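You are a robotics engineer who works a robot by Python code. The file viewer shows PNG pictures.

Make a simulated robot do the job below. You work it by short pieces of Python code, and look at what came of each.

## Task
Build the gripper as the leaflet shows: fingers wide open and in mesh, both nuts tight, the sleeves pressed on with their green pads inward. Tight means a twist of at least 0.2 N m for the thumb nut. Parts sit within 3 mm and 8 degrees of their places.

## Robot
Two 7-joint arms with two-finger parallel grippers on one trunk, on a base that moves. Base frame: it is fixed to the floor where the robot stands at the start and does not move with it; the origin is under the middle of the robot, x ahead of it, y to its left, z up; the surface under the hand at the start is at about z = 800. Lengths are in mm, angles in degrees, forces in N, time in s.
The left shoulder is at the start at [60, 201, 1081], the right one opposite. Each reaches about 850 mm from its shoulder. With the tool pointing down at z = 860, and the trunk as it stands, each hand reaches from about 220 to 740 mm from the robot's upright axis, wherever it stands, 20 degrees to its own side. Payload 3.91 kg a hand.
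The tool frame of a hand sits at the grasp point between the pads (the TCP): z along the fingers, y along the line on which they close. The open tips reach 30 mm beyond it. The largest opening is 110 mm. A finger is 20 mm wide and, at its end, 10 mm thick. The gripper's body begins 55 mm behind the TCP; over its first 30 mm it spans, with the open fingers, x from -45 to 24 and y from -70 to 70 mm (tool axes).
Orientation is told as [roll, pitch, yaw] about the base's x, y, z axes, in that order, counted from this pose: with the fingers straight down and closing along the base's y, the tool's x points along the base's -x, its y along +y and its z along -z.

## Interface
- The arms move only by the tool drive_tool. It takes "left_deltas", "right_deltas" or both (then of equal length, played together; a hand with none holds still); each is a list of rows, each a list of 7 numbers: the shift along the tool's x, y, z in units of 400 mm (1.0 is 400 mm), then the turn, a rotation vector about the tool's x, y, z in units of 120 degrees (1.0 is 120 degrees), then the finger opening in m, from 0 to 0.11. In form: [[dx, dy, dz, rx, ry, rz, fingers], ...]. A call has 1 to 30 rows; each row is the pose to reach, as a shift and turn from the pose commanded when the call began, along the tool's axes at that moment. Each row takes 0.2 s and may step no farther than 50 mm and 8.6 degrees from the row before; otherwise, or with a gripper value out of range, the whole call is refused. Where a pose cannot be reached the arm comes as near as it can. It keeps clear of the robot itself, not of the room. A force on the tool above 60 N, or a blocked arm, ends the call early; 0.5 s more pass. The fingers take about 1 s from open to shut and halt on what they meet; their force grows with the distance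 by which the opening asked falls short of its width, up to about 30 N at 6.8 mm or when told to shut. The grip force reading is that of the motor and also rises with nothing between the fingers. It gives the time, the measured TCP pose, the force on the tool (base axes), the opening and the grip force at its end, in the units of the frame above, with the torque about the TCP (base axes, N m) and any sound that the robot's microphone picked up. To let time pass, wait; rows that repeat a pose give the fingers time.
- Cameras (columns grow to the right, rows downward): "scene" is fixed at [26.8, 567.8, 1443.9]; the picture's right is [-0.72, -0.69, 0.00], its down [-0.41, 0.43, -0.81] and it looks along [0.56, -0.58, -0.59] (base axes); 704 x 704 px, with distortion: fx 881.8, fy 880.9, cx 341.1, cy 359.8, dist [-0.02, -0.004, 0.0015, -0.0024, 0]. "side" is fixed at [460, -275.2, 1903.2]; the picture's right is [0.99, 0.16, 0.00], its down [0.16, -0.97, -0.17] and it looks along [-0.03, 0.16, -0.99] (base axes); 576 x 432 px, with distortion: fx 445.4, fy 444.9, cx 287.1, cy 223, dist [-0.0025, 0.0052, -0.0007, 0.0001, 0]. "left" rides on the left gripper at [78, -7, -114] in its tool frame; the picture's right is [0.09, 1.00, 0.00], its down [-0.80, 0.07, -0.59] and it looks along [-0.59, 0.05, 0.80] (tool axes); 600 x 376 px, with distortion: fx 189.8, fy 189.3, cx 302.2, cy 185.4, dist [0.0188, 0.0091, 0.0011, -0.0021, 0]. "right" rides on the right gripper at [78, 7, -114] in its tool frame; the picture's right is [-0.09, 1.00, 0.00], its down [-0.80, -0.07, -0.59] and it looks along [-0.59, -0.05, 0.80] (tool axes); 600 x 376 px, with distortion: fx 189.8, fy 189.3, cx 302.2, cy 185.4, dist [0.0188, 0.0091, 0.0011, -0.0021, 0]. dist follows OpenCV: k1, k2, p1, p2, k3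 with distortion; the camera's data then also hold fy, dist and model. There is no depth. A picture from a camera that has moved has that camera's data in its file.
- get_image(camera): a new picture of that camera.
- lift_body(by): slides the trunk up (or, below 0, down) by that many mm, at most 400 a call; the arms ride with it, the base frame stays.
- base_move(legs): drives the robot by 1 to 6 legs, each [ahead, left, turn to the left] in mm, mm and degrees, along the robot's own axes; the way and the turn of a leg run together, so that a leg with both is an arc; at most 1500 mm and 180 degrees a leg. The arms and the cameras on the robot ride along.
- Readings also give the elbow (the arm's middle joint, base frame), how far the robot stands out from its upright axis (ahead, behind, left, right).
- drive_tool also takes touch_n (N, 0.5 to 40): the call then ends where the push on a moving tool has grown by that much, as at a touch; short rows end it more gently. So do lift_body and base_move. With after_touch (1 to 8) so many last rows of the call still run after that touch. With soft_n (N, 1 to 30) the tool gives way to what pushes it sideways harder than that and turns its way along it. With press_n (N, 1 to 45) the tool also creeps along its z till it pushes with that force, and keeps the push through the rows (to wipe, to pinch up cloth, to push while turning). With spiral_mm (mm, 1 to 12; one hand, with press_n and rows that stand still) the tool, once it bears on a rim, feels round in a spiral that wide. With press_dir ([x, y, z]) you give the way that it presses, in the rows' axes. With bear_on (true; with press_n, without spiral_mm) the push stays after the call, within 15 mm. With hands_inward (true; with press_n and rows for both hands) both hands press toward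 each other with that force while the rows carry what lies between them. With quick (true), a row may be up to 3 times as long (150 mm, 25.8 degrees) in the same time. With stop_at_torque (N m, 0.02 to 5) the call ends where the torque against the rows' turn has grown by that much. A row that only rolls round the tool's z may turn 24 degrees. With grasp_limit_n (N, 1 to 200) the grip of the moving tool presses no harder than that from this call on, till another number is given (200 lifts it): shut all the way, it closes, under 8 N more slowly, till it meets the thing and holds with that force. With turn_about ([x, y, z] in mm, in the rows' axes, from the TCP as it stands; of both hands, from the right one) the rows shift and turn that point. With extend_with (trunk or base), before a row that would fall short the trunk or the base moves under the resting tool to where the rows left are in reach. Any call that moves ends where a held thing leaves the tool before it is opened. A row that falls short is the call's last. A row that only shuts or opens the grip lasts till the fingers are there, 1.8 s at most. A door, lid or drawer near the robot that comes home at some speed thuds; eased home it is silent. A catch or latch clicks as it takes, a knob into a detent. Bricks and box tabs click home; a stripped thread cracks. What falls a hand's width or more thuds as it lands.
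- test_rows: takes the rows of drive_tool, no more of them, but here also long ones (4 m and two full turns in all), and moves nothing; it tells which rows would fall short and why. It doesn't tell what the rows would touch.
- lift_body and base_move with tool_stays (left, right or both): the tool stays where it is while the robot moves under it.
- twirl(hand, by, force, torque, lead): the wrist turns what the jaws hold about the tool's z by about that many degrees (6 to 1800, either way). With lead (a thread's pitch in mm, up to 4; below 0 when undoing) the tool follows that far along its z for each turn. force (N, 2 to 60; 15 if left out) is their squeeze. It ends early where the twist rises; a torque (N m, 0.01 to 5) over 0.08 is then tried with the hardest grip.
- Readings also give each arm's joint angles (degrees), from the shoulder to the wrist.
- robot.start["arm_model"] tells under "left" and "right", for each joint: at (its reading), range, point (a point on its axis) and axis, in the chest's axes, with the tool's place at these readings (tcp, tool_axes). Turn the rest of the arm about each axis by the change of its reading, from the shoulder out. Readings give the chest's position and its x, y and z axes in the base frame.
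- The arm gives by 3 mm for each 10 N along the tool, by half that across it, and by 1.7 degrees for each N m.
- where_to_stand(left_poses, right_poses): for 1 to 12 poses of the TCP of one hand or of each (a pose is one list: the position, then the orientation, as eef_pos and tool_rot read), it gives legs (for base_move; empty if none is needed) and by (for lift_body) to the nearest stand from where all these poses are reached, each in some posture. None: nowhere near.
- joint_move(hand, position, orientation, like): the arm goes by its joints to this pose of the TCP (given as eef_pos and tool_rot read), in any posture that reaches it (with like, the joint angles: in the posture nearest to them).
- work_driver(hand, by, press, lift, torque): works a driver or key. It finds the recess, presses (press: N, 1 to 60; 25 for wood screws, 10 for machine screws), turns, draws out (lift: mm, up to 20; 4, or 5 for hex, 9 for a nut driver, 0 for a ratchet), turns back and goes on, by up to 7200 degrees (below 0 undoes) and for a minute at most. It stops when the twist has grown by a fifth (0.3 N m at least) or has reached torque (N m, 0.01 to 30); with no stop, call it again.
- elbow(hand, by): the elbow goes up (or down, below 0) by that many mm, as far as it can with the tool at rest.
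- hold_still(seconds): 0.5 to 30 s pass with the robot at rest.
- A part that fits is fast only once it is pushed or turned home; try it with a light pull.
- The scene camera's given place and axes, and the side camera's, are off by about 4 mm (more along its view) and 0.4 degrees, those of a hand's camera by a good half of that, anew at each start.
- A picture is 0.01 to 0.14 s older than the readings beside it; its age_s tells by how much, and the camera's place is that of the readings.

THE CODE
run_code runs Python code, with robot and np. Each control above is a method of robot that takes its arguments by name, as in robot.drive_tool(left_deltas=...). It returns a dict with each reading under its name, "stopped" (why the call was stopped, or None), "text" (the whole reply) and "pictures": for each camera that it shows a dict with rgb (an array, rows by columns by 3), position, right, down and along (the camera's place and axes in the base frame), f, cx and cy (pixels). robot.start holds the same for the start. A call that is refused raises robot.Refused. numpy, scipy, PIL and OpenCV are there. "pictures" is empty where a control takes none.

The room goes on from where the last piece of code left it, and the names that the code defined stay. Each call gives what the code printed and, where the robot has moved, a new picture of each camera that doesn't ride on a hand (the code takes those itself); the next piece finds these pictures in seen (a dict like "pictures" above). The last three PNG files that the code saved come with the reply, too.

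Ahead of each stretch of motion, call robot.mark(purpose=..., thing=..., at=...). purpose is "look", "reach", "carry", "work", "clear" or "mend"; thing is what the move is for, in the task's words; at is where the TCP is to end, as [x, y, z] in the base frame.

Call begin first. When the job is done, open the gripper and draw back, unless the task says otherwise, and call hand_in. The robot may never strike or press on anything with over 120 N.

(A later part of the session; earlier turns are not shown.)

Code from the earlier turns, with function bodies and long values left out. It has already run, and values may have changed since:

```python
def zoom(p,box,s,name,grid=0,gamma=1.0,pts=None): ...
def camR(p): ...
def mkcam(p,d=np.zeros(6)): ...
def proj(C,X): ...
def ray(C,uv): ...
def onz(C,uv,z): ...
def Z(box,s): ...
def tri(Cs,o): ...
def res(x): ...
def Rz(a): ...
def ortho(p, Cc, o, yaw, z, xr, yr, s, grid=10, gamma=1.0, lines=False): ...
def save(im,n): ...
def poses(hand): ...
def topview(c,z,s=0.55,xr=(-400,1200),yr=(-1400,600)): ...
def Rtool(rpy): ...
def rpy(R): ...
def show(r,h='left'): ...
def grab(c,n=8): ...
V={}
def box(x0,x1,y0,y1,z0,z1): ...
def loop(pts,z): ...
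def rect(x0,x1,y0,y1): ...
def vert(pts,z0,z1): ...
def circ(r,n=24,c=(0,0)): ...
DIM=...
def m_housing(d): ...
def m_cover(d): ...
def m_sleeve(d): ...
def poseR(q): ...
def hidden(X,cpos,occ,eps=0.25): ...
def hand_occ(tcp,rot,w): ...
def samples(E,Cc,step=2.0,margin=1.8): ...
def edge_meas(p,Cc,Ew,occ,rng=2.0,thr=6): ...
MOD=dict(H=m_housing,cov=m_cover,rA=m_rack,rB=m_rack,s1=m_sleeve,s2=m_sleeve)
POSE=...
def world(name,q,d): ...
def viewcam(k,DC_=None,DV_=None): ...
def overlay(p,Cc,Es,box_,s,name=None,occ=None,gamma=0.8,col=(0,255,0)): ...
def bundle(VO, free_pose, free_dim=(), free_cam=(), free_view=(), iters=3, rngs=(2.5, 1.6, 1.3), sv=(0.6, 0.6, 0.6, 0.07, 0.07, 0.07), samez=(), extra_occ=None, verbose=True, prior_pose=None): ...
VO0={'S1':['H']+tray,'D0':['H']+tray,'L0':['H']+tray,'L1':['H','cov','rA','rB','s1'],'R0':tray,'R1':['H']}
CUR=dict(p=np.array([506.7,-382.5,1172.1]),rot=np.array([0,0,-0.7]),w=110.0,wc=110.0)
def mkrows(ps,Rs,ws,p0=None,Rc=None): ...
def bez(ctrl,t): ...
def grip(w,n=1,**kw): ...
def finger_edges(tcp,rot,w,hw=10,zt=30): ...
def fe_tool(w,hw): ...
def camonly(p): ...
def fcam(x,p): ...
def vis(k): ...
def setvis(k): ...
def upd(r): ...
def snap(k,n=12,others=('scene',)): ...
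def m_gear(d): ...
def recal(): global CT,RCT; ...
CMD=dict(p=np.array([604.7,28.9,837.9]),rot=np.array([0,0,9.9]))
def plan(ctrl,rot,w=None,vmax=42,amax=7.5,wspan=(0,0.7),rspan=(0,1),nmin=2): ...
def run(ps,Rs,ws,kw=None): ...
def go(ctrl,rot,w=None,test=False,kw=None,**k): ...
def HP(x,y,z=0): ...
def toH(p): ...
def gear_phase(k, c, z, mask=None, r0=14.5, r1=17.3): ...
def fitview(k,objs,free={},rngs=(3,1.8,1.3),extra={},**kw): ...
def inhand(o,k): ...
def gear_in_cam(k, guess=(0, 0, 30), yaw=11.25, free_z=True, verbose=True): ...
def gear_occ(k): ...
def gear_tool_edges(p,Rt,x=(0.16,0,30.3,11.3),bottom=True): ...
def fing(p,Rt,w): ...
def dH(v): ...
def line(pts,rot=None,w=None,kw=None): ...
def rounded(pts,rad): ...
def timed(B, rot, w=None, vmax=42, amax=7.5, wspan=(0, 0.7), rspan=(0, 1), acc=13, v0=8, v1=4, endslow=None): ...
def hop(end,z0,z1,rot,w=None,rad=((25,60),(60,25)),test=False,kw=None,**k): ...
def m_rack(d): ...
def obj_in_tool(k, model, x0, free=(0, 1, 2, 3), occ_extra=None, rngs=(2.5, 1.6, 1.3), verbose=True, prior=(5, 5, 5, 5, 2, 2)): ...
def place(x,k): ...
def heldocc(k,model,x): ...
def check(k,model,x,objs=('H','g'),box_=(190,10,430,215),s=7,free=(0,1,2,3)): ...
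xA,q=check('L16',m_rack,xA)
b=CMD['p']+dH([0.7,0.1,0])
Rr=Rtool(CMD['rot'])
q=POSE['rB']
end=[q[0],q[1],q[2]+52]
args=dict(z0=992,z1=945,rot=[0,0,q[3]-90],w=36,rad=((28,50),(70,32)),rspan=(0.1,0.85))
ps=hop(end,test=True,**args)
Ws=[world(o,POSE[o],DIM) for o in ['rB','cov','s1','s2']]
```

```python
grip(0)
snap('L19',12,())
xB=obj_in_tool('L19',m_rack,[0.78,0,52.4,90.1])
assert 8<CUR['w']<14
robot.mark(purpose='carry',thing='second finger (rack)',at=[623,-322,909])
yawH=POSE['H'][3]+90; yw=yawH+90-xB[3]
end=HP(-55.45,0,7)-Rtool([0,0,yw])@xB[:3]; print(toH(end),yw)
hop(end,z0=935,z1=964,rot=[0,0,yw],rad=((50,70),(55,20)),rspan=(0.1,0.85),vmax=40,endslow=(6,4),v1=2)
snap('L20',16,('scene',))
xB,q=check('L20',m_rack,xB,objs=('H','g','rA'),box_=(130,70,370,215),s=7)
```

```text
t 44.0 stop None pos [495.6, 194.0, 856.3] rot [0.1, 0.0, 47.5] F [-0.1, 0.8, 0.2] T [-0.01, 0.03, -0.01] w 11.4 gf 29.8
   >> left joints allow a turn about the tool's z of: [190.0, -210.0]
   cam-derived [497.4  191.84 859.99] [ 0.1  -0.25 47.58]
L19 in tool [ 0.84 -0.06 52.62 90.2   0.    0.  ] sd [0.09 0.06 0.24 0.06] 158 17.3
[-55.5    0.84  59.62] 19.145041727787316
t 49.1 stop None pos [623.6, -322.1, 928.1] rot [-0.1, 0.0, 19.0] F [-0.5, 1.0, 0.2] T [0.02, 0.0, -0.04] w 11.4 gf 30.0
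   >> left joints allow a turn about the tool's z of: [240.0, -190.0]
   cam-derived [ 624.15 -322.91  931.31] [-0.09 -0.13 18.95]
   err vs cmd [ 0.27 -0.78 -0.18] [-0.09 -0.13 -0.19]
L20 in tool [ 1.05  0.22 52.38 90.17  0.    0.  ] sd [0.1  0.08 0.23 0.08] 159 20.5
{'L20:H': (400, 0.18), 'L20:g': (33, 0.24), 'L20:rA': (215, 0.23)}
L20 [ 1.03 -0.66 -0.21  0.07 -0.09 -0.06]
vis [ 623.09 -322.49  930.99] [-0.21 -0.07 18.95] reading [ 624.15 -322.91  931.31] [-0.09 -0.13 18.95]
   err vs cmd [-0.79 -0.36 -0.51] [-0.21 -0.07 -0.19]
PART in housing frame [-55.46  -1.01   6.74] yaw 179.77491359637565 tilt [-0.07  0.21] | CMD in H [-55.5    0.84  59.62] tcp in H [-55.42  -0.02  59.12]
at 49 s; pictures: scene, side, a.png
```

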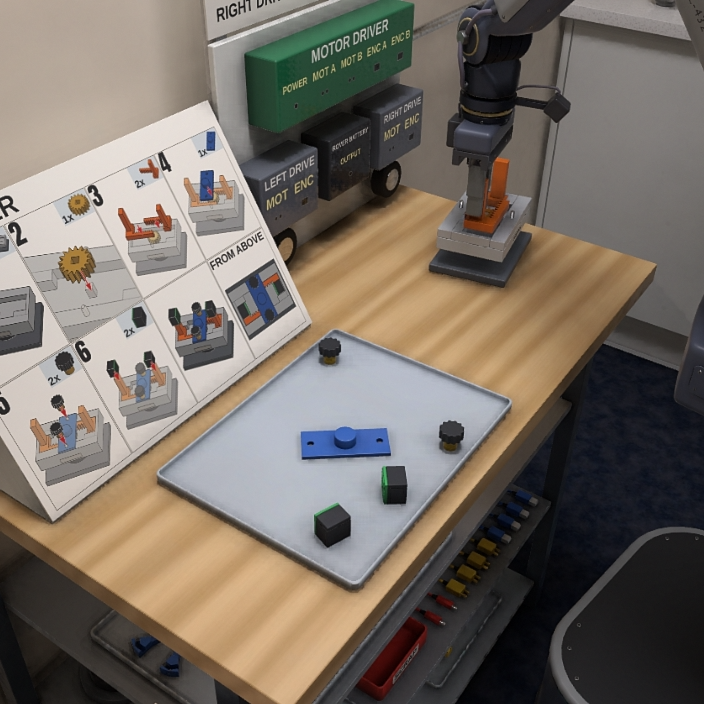

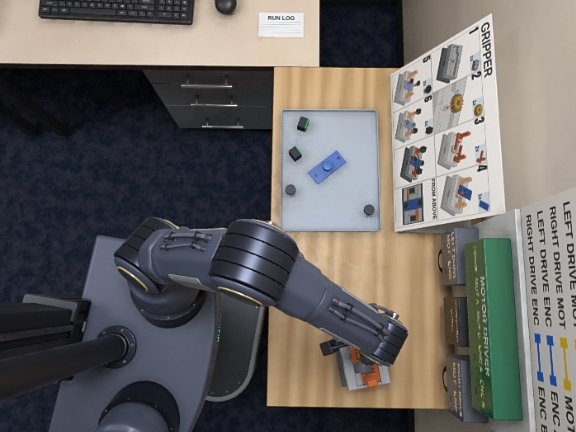

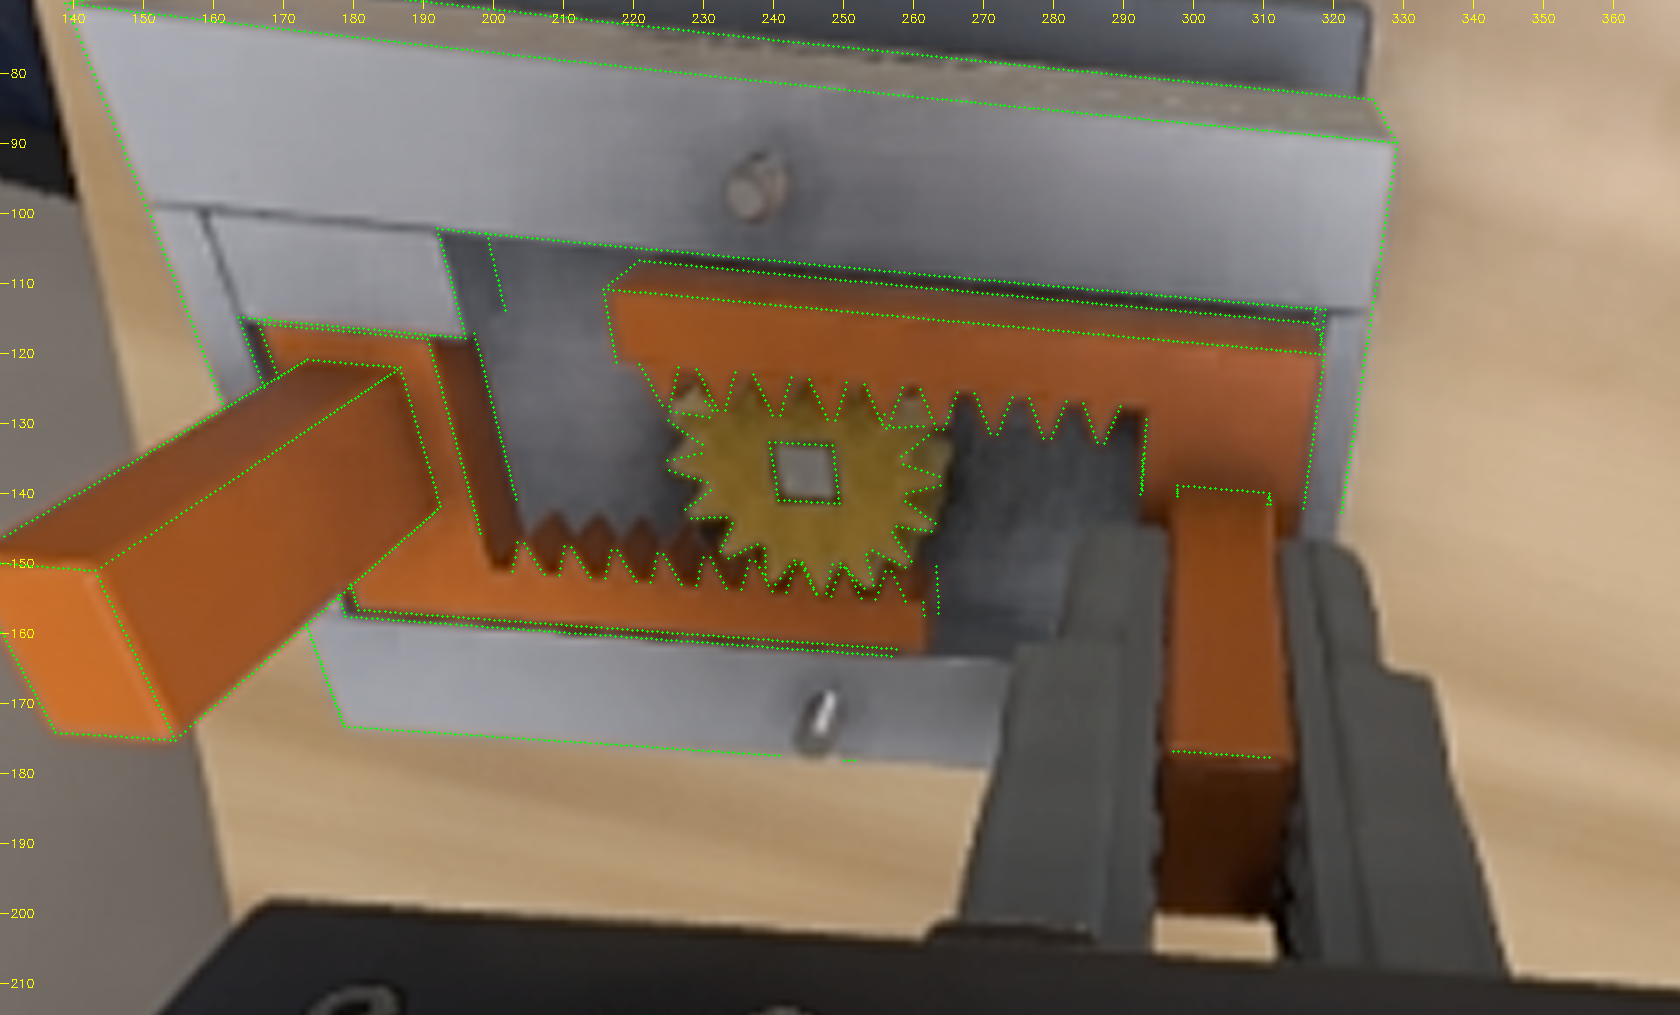

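```python
POSE['rB0']=POSE['rB'].copy(); MOD['rB0']=m_rack
for k in VO0: VO0[k]=[('rB0' if o=='rB' else o) for o in VO0[k]]
POSE['rB']=q[:4].copy()
ho=hand_occ(CUR['p'],CUR['rot'],CUR['w'])
bundle({'L20sc':['H','rA','rB'],'L20':['rB']},{'rB':[0,1,2,3]},(),(),['L20sc'],iters=2,rngs=(1.3,1.2),extra_occ={'L20sc':[ho]})
print(toH(POSE['rB']),POSE['rB'][3]-POSE['H'][3])
POSE['rB']=q[:4].copy()
Ws=[world(o,POSE[o],DIM) for o in ['H','rA','rB']]
overlay(V['L20sc'],viewcam('L20sc'),[w[0] for w in Ws],(440,150,535,250),13,'a.png',[w[1] for w in Ws]+[ho]);
```

```text
{'L20sc:H': (196, 0.16), 'L20sc:rA': (15, 0.21), 'L20sc:rB': (59, 0.22), 'L20:rB': (157, 0.14)}
rB [ 622.2  -322.74  878.35  109.2 ] sd [0.17 0.12 0.3  0.17]
L20sc [-0.01 -0.03  0.02 -0.   -0.    0.01]
[-55.48  -0.94   6.48] 179.84893251392836
at 49 s; pictures: a.png
```

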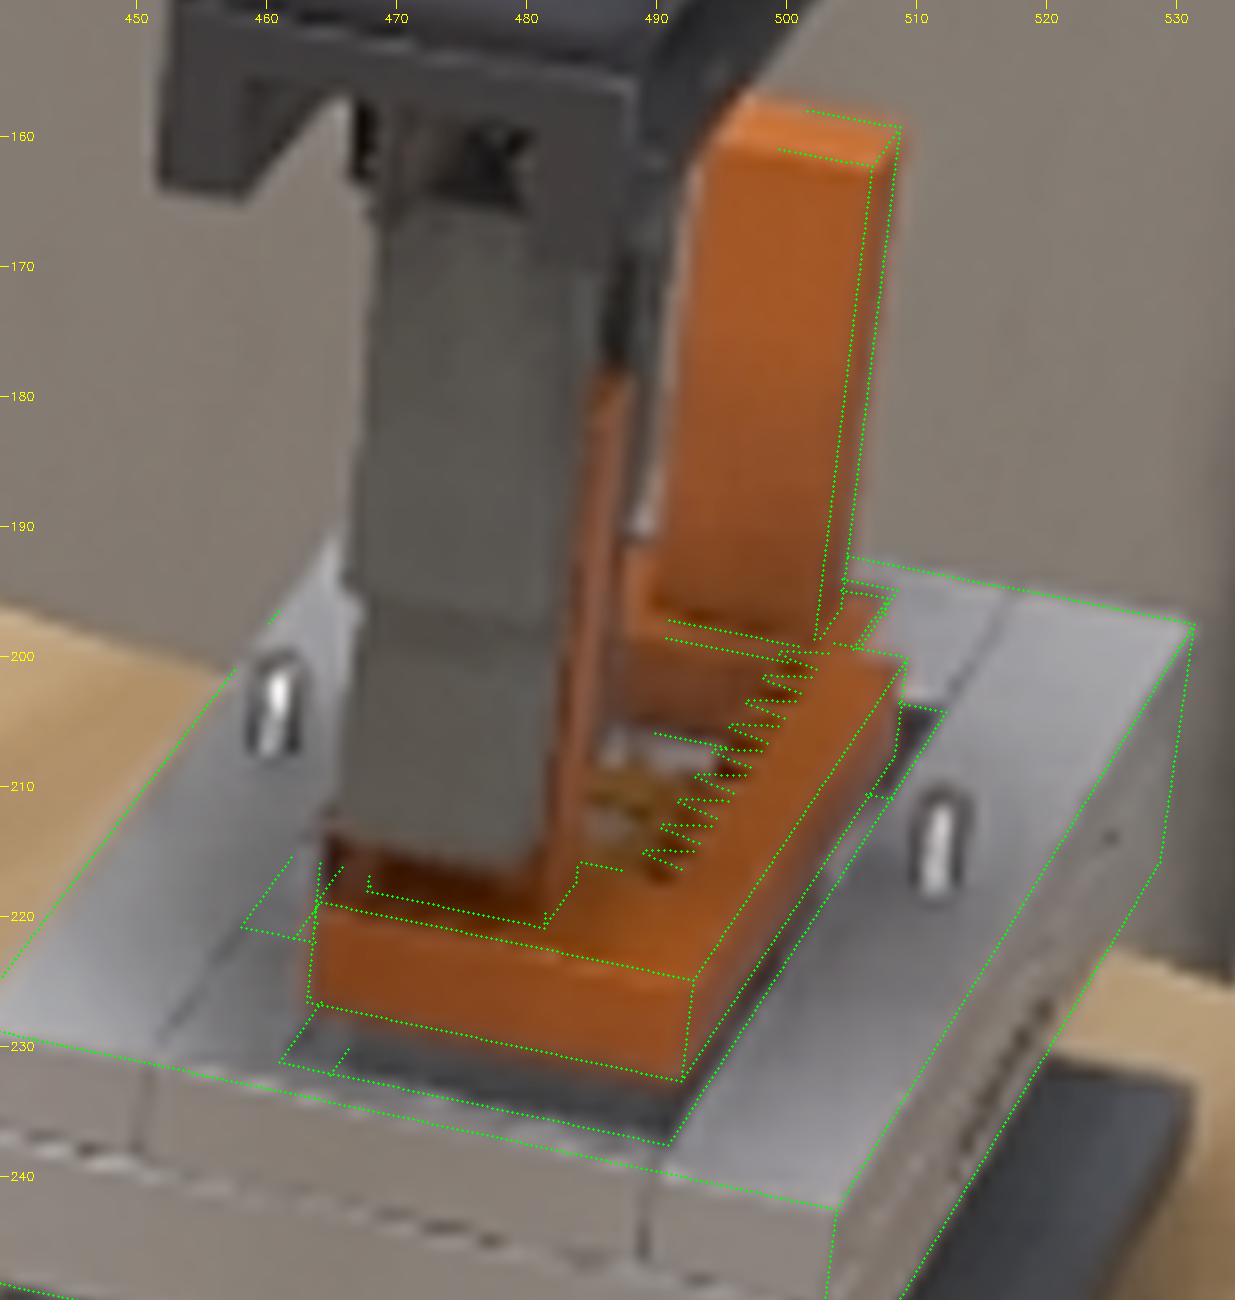

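```python
b=CMD['p']+dH([-0.15,0.9,0])
line([b+[0,0,-z] for z in [1.5,3.5,5,6.2,7.5,9,11,13,15,17,18.4,19.4]],rot=CMD['rot']+[0.1,0.0,0.2],kw=dict(touch_n=4))
snap('L21',16,('scene',))
def check(k,model,x,objs=('H','g'),box_=(190,10,430,215),s=7,free=(0,1,2,3),rngs=(1.2,1.0),refit=True):
    if refit: x=obj_in_tool(k,model,x,free,rngs=rngs)
    fitview(k,list(objs),extra_occ={k:heldocc(k,model,x)})
    q=place(x,k); print('PART in housing frame',toH(q),'yaw',(q[3]-POSE['H'][3]+180)%360-180,'tilt',q[4:],'| CMD in H',toH(CMD['p']),'tcp in H',toH(CUR['p']))
    E,B=model(DIM); R=poseR(q); Ws=[world(o,POSE[o],DIM) for o in objs]
    overlay(V[k],viewcam(k),[w[0] for w in Ws]+[E@R.T+q[:3]],box_,s,'a.png',[w[1] for w in Ws]+[(R,q[:3],B),hand_occ(V[k]['tcp'],V[k]['rot'],V[k]['w'])])
    return x,q
_,q=check('L21',m_rack,xB,objs=('H','g','rA'),box_=(130,70,370,215),s=7,refit=False)
zoom(V['L21'],(190,100,340,185),11,'b.png',10,0.7);
```

```text
t 52.2 stop stopped in row 12 (left hand): the force on the tool changed by as much as was asked; the commanded pose now lies on the row's line, as far along as the tool got pos [624.7, -319.1, 910.5] rot [-0.1, 0.1, 19.0] F [-0.5, -0.3, -1.1] T [-0.04, 0.09, -0.01] w 11.4 gf 29.3
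   >> left joints allow a turn about the tool's z of: [240.0, -190.0]
   >> stopped in row 12 (left hand): the force on the tool changed by as much as was asked; the commanded pose now lies on the row's line, as far along as the tool got
   cam-derived [ 624.18 -321.2   913.  ] [-0.24  0.01 18.94]
   CMD reset to measured
{'L21:H': (387, 0.19), 'L21:g': (49, 0.46), 'L21:rA': (243, 0.2)}
L21 [ 0.93 -0.05  0.09  0.02 -0.11 -0.09]
vis [ 623.87 -320.61  912.86] [-0.38  0.03 18.94] reading [ 624.18 -321.2   913.  ] [-0.24  0.01 18.94]
   err vs cmd [-0.3   0.59 -0.14] [-0.14  0.01  0.  ]
PART in housing frame [-56.81   0.26 -11.39] yaw 179.7661251471127 tilt [0.03 0.38] | CMD in H [-56.28   1.43  41.13] tcp in H [-56.94   1.34  40.99]
at 52 s; pictures: scene, side, a.png, b.png
```

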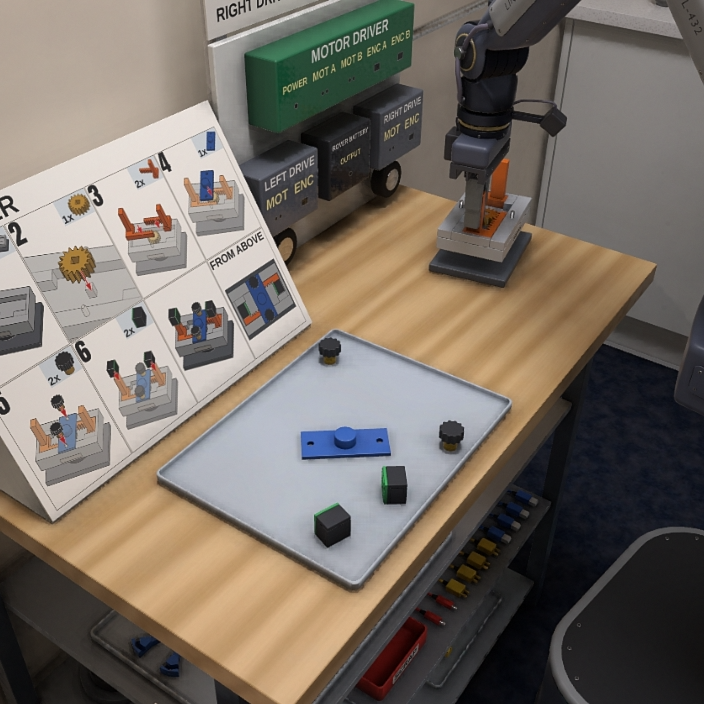

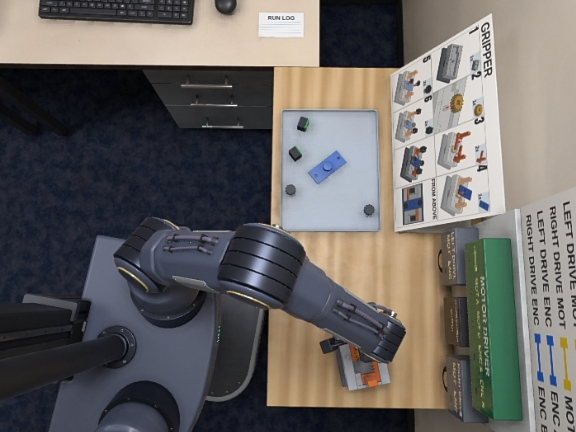

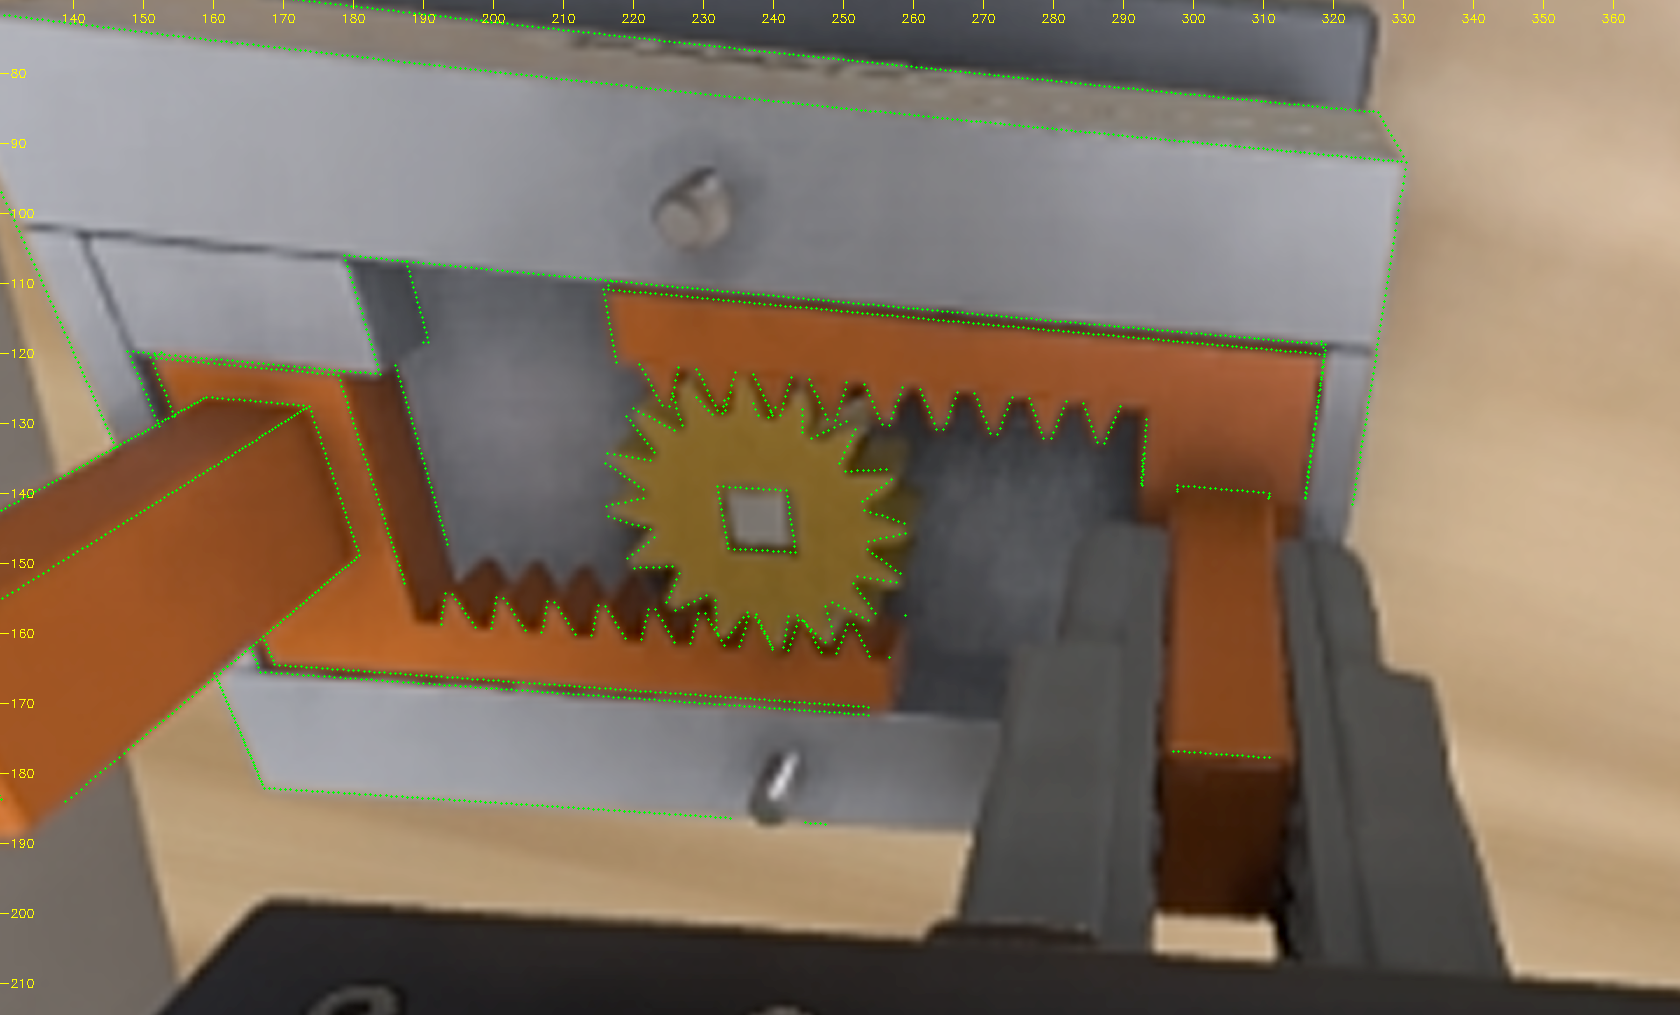

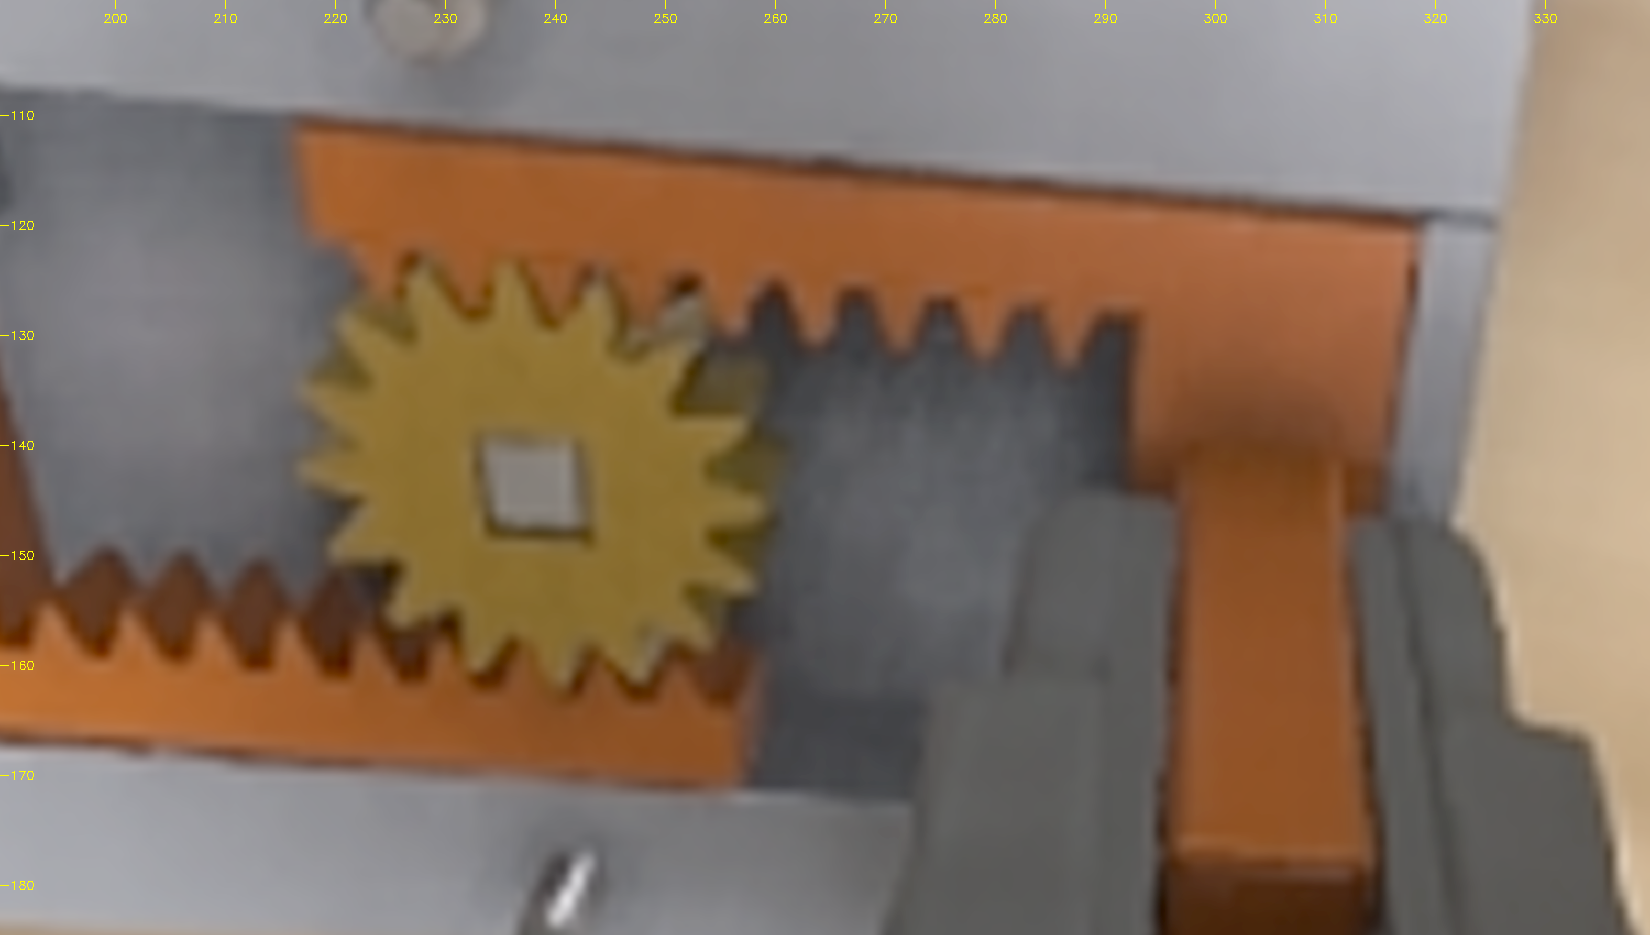

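```python
CMD['p']=CUR['p']*0.5+0.5*(b+[0,0,-18.8]); CMD['rot']=np.array([0,0,19.1])
robot.mark(purpose='clear',thing='second finger (rack)',at=[623,-322,965])
grip(26)
snap('L22',12,('scene',))
POSE['rB']=np.r_[HP(-56.6,0.2,-11.9),POSE['H'][3]+180]
fitview('L22',['H','g','rA','rB'],{'rA':[0,1,3],'rB':[0,1,3],'g':[3]},rngs=(1.3,1.0,1.0))
for o in ['rA','rB','g']: print(o,toH(POSE[o]),POSE[o][3]-POSE['H'][3])
q=POSE['cov']; end=[q[0],q[1],q[2]+4.4+1.2+30]
args=dict(z0=996,z1=915,rot=[0,0,q[3]+90],w=40,rad=((28,50),(70,40)),rspan=(0.15,0.85),endslow=(5,4),v1=2)
ps=hop(end,test=True,**args); print(ps)
robot.mark(purpose='reach',thing='cover',at=[503,59,839])
hop(end,**args)
snap('L23',12,('scene',))
fitview('L23',['cov','s1','s2']); inhand('cov','L23')
Ws=[world(o,POSE[o],DIM) for o in ['cov','s1','s2']]
overlay(V['L23'],viewcam('L23'),[w[0] for w in Ws],(150,0,500,215),5,'a.png',[w[1] for w in Ws]);
```

```text
t 53.0 stop None pos [624.6, -319.2, 910.3] rot [0.0, 0.1, 19.0] F [-0.6, 0.8, -0.2] T [-0.01, 0.03, 0.0] w 26.1 gf 0.0
   >> left joints allow a turn about the tool's z of: [240.0, -190.0]
   cam-derived [ 624.08 -321.23  912.76] [-0.19  0.05 18.94]
{'L22:H': (469, 0.15), 'L22:g': (58, 0.27), 'L22:rA': (216, 0.18), 'L22:rB': (141, 0.15)}
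rA [ 659.17 -427.05  859.97  -71.26] sd [0.11 0.1  0.34]
rB [ 623.29 -321.06  859.97  109.21] sd [0.13 0.12 0.18]
g [ 641.35 -374.71  860.     19.25] sd [0.44]
L22 [ 0.61 -0.07  0.65 -0.05 -0.07 -0.01]
vis [ 624.29 -320.66  912.25] [-0.25 -0.   18.9 ] reading [ 624.08 -321.23  912.76] [-0.19  0.05 18.94]
   err vs cmd [ 0.01  0.48 -0.52] [-0.25 -0.   -0.2 ]
rA [ 55.19  -0.62 -11.9 ] -0.6115224643676953
rB [-56.71   0.64 -11.9 ] 179.8654376793315
g [ -0.1   -0.1  -11.87] 89.89967434356173
17 every row is in reach
[[ 624.27 -321.15  926.99   19.1    26.54]
 [ 624.27 -321.15  953.85   19.1    27.55]
 [ 620.35 -308.84  986.75   19.11   29.01]
 [ 607.89 -269.84  985.06   21.73   30.57]
 [ 595.55 -231.17  976.82   24.75   32.13]
 [ 583.2  -192.49  968.58   28.07   33.69]
 [ 570.86 -153.82  960.34   31.57   35.25]
 [ 558.51 -115.15  952.09   35.12   36.81]
 [ 546.17  -76.48  943.85   38.61   38.37]
 [ 533.82  -37.81  935.61   41.92   39.93]
 [ 521.48    0.83  927.24   44.94   40.  ]
 [ 510.14   36.37  912.97   47.46   40.  ]
 [ 503.73   56.44  889.48   47.46   40.  ]
 [ 502.95   58.89  866.5    47.46   40.  ]
 [ 502.95   58.89  852.06   47.46   40.  ]
 [ 502.95   58.89  846.03   47.46   40.  ]
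 [ 502.95   58.89  842.31   47.46   40.  ]]
t 57.0 stop None pos [503.4, 59.7, 840.3] rot [0.2, -0.1, 47.3] F [0.1, -0.3, -0.2] T [0.02, -0.01, -0.01] w 40.1 gf 0.0
   >> left joints allow a turn about the tool's z of: [220.0, -220.0]
   cam-derived [502.98  56.92 843.33] [ 0.26 -0.19 47.4 ]
   err vs cmd [ 0.02 -1.97  1.02] [ 0.26 -0.19 -0.06]
{'L23:cov': (73, 0.18), 'L23:s1': (119, 0.14), 'L23:s2': (61, 0.1)}
L23 [ 0.45  0.3   1.1   0.05 -0.03  0.01]
vis [503.16  57.79 842.57] [ 0.24 -0.14 47.37] reading [502.98  56.92 843.33] [ 0.26 -0.19 47.4 ]
   err vs cmd [ 0.21 -1.1   0.26] [ 0.24 -0.14 -0.09]
cov in tool [-0.58  0.75 35.86] yaw rel -89.91269525691426
at 57 s; pictures: scene, side, a.png
```

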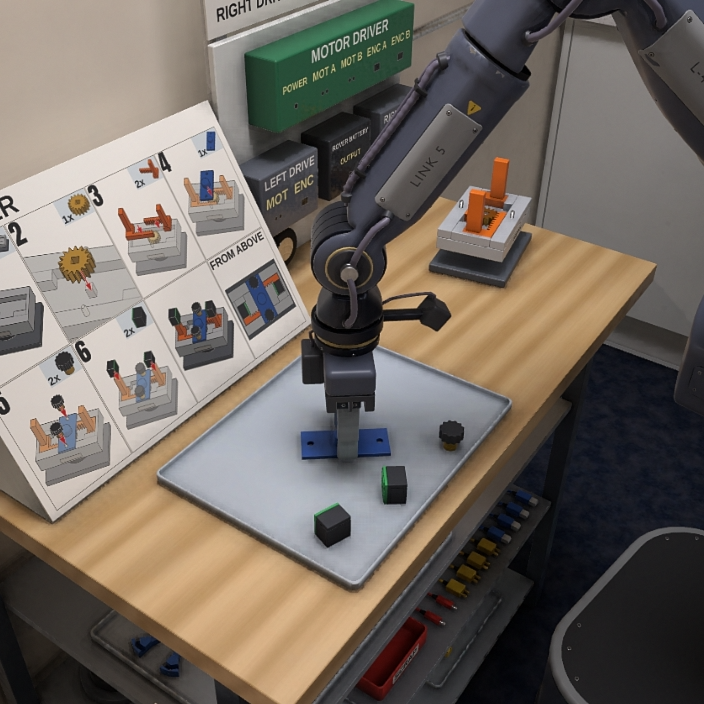

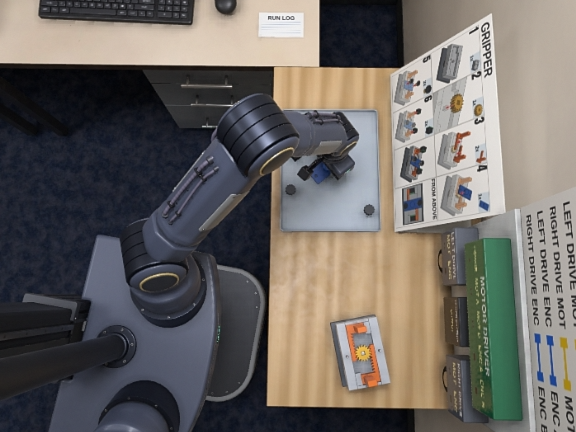

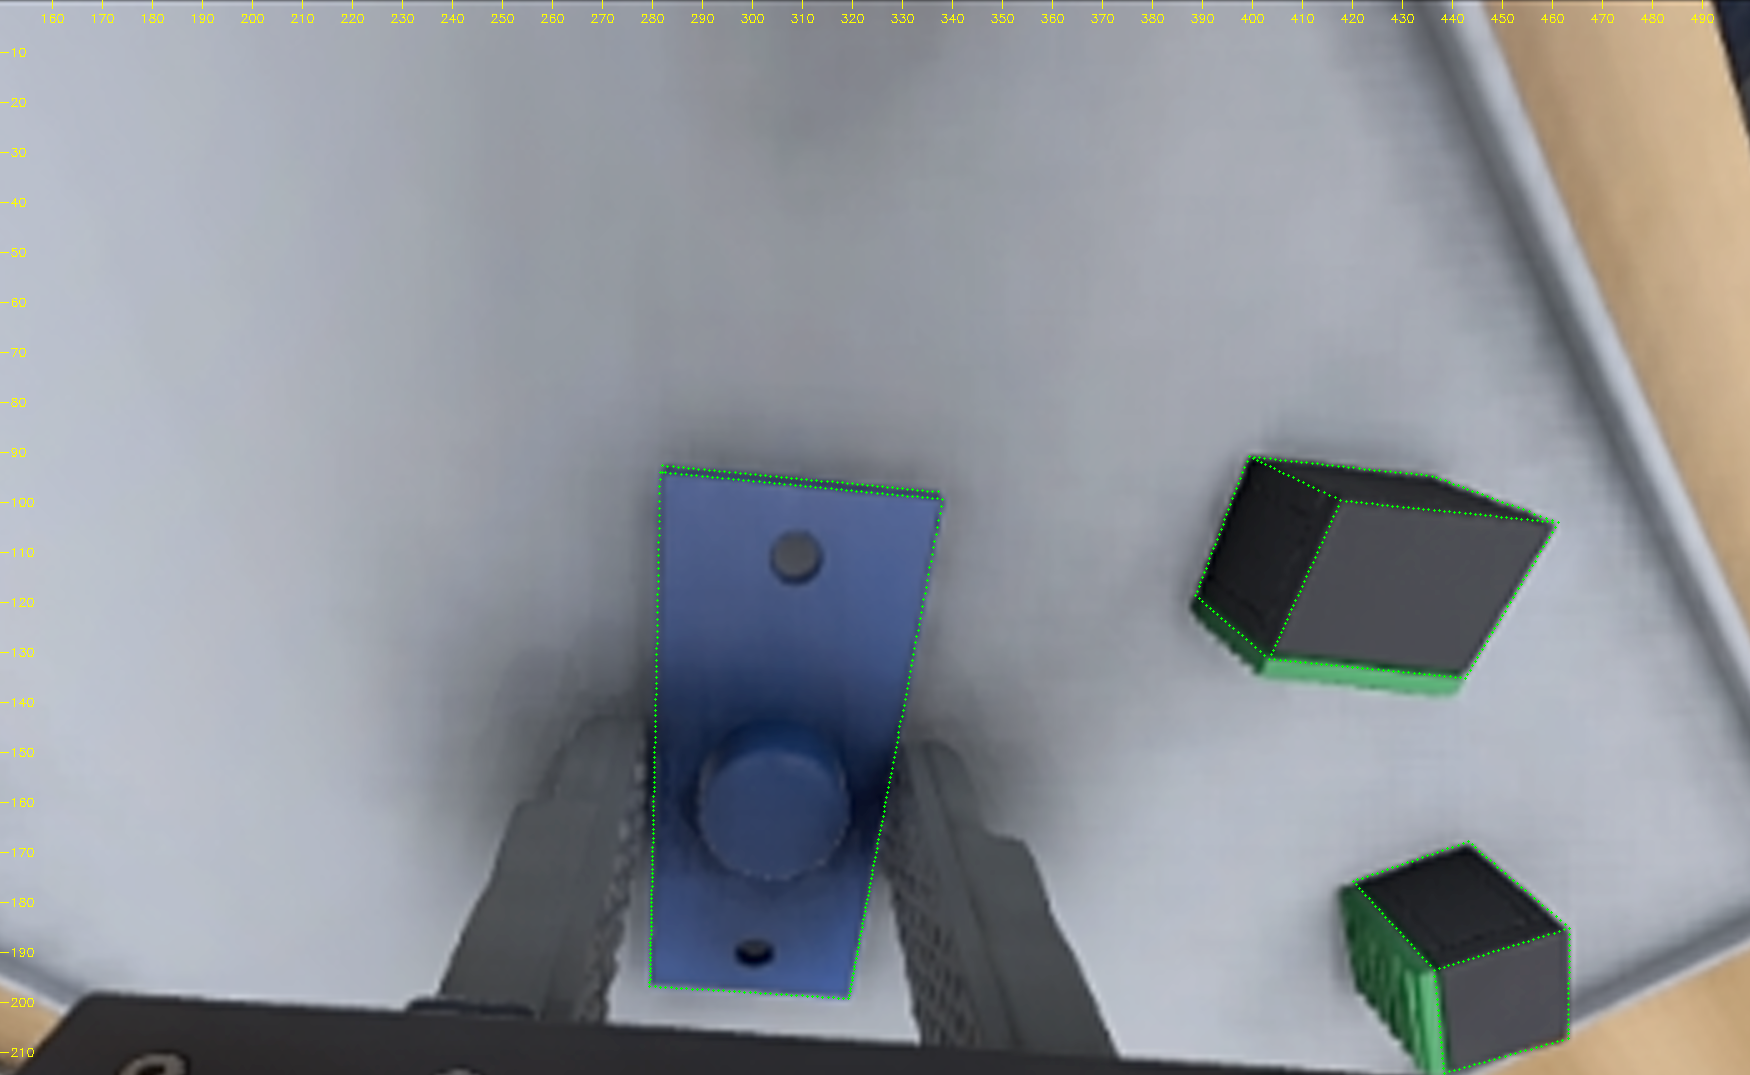

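```python
grip(0)
snap('L24',12,())
xC=obj_in_tool('L24',m_cover,[-0.58,0,35.9,-89.9],free=(0,1,3))
# studs: top centres
def zc(box_,s,X,Y): return Z(box_,s)(X,Y)
on={'L17':zc((220,30),8,281,385),'L15':zc((190,10),7,482,440),'L11':zc((190,60),7,748,435),'L21':zc((130,70),7,682,223),'L10':zc((190,60),7,761,403)}
of={'L17':zc((220,30),8,1177,465),'L15':zc((190,10),7,1187,505),'L16':zc((190,10),7,1225,550),'L5':zc((40,0),5,714,627)}
for o in (on,of):
    X=tri({k:viewcam(k) for k in o},o); print(toH(X),{k:proj(viewcam(k),X)-uv for k,uv in o.items()})
q=POSE['H']
save(np.hstack([np.vstack([ortho(V[k],viewcam(k),q,q[3],q[2]+z,(-10,10),(y-10,y+10),22,2,0.8) for y in (37,-37)]) for k,z in [('L17',0),('L17',11.5),('L15',11.5)]]),'a.png')
qc=place(xC,'L23')
save(np.hstack([ortho(V['L23'],viewcam('L23'),POSE['cov'],POSE['cov'][3],POSE['cov'][2]+z,(-22,22),(-50,50),12,2,0.7) for z in (4.3,14.5)]),'b.png')
```

```text
t 57.9 stop None pos [503.7, 59.7, 841.5] rot [0.2, 0.0, 47.3] F [-0.5, -0.1, 1.0] T [0.01, 0.0, -0.02] w 22.1 gf 30.0
   >> left joints allow a turn about the tool's z of: [220.0, -220.0]
   cam-derived [504.01  57.81 843.51] [ 0.16 -0.03 47.32]
L24 in tool [ -0.58  -0.26  35.9  -90.33   0.     0.  ] sd [5.   0.22 0.35] 34 5.1
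[ -0.02 -36.97  11.37] {'L17': array([0.31, 0.05]), 'L15': array([ 0.04, -0.18]), 'L11': array([0.01, 0.29]), 'L21': array([-0.61,  0.06]), 'L10': array([ 0.35, -0.74])}
[ 0.21 37.53 10.01] {'L17': array([-0.41,  0.09]), 'L15': array([-0.27,  0.04]), 'L16': array([-0.06, -0.09]), 'L5': array([0.16, 0.48])}
at 58 s; pictures: scene, side, a.png, b.png
```

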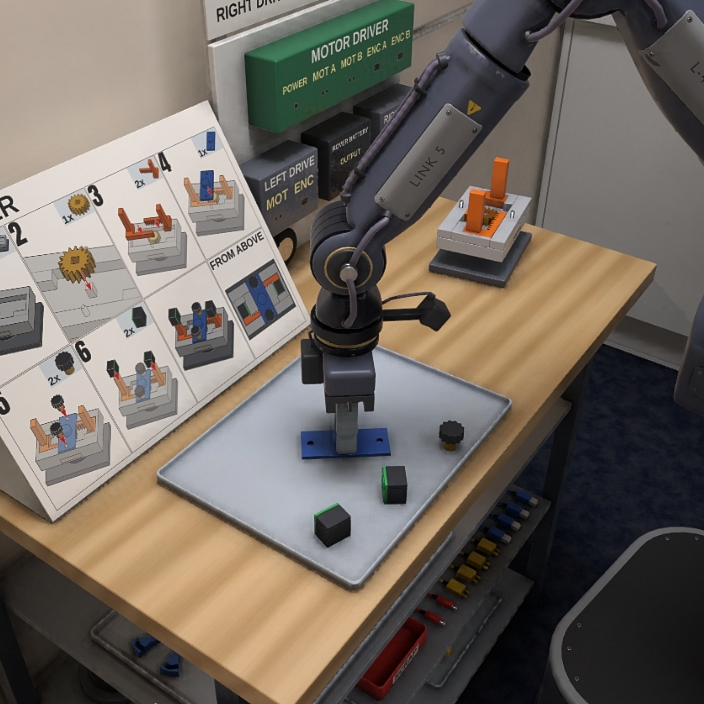

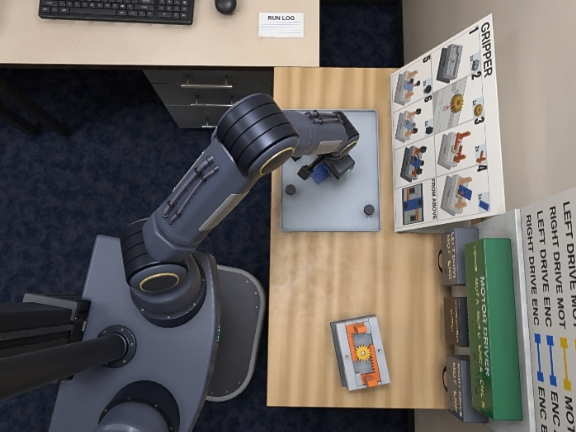

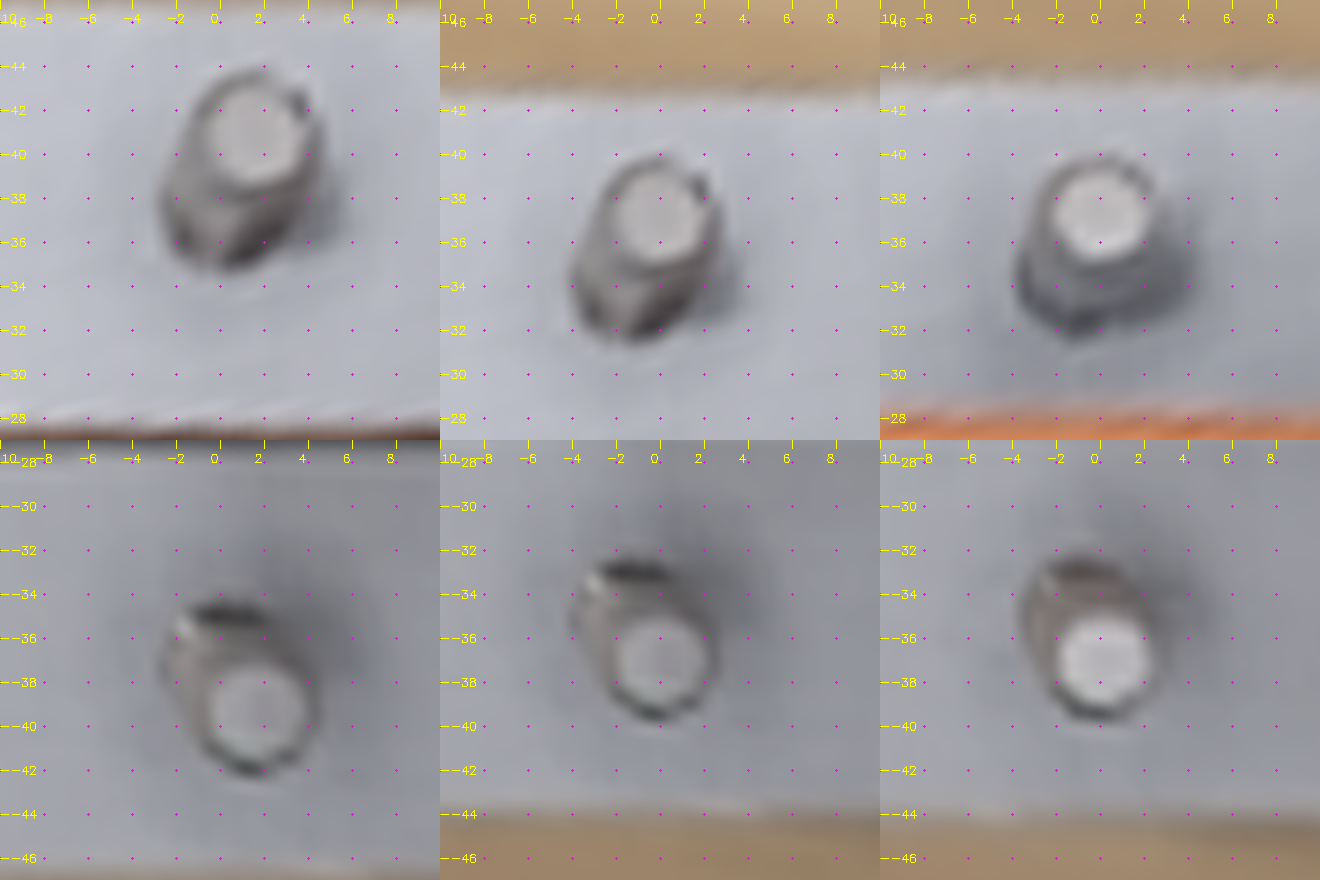

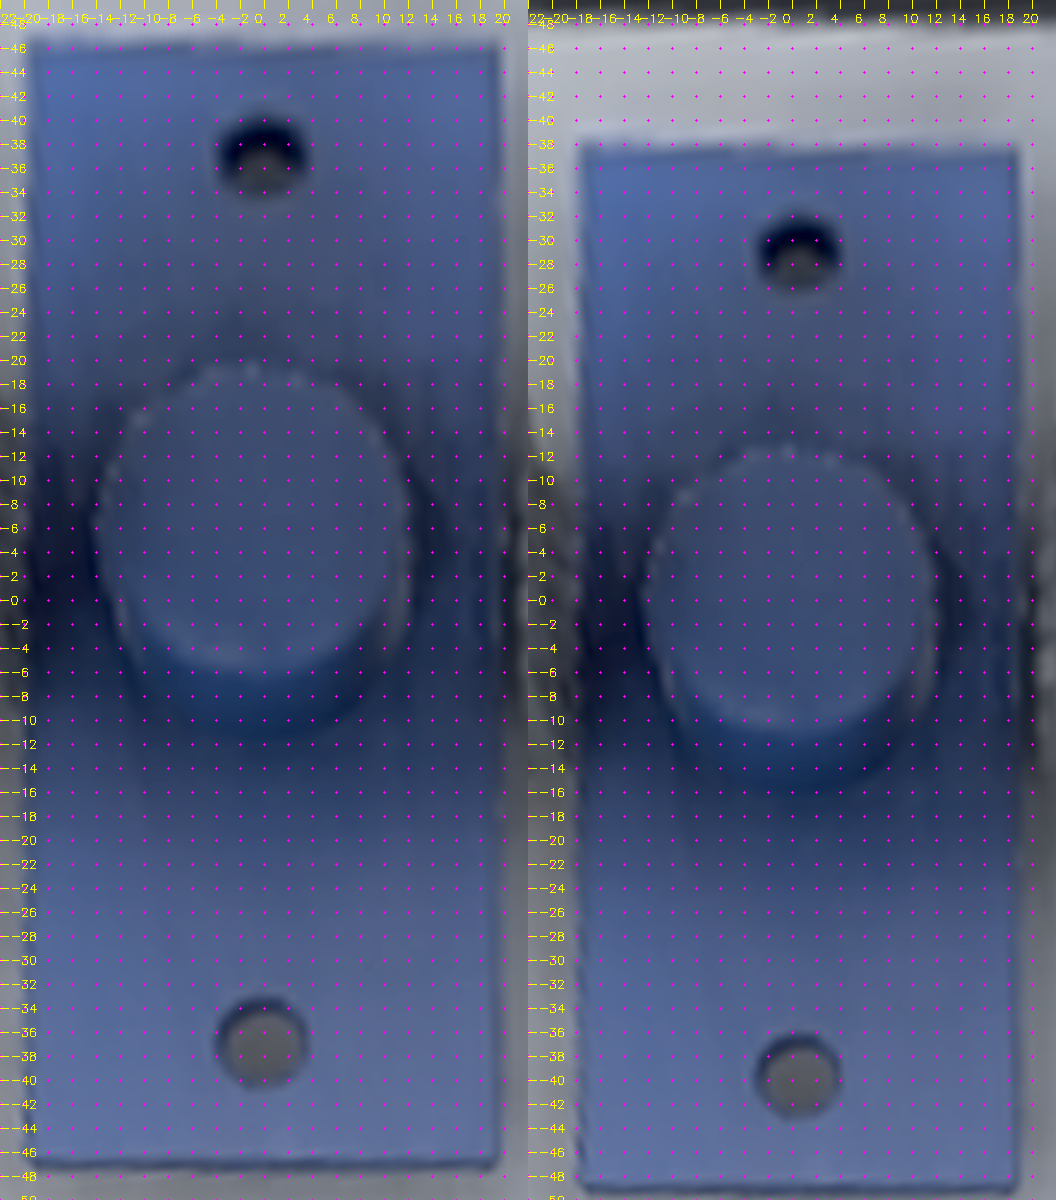

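```python
def m_cover2(d):  # seen from its -y side
    W_,L_,T_=d['cW'],d['cL'],4.2
    E=[((-W_,-L_,T_),(-W_,L_,T_)),((W_,-L_,T_),(W_,L_,T_)),((-W_,L_,T_),(W_,L_,T_)),((-W_,-L_,0),(W_,-L_,0))]
    for cy in (-37,37):
        for a in np.radians(np.arange(0,360,45)):
            c=np.array([3.62*np.cos(a),cy+3.62*np.sin(a),T_+0.05]); t=np.array([-np.sin(a),np.cos(a),0])*2.0; E.append((c-t,c+t))
    return np.array(E,float),[box(-W_,W_,-L_,L_,0,T_),box(-12,12,-12,12,4,14.5)]
x23=obj_in_tool('L23',m_cover2,[-0.58,0.75,35.9,-89.9],free=(0,1,3),rngs=(1.5,1.2))
xC=obj_in_tool('L24',m_cover2,[-0.58,0,35.9,-89.9],free=(0,1,3),rngs=(1.5,1.2))
robot.mark(purpose='carry',thing='cover',at=[641,-375,905])
yw=POSE['H'][3]-xC[3]
end=HP(0,0,11.7+4)-Rtool([0,0,yw])@xC[:3]; print(toH(end),yw)
args=dict(z0=905,z1=1000,rot=[0,0,yw],rad=((40,70),(45,45)),rspan=(0.1,0.8),vmax=36,endslow=(6,4),v1=2)
ps=hop(end,test=True,**args); print(np.c_[[toH(p)-[0,0,35.9] for p in ps],ps[:,3]])
```

```text
L23 in tool [ -0.5    0.87  35.9  -90.1    0.     0.  ] sd [0.04 0.05 0.08] 103 21.7
L24 in tool [ -1.01  -0.01  35.9  -89.95   0.     0.  ] sd [0.04 0.11 0.17] 68 15.2
[-0.02 -1.01 51.6 ] 19.301553173792485
20 every row is in reach
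[[-455.06   12.98  -51.48   47.46]
 [-451.41   12.87  -25.66   47.46]
 [-426.73   12.11   -1.95   46.44]
 [-393.8    11.1     9.9    44.27]
 [-359.47   10.04   17.18   41.87]
 [-325.12    8.99   24.36   39.28]
 [-290.77    7.93   31.53   36.56]
 [-256.43    6.88   38.7    33.78]
 [-222.08    5.82   45.87   30.99]
 [-187.73    4.76   53.04   28.25]
 [-153.38    3.71   60.21   25.61]
 [-119.03    2.65   67.38   23.15]
 [ -84.68    1.6    74.55   20.91]
 [ -50.33    0.54   81.72   19.3 ]
 [ -15.95   -0.52   81.75   19.3 ]
 [  -0.72   -0.98   57.73   19.3 ]
 [  -0.02   -1.01   36.7    19.3 ]
 [  -0.02   -1.01   24.29   19.3 ]
 [  -0.02   -1.01   19.37   19.3 ]
 [  -0.02   -1.01   15.7    19.3 ]]
at 58 s; pictures: scene, side
```

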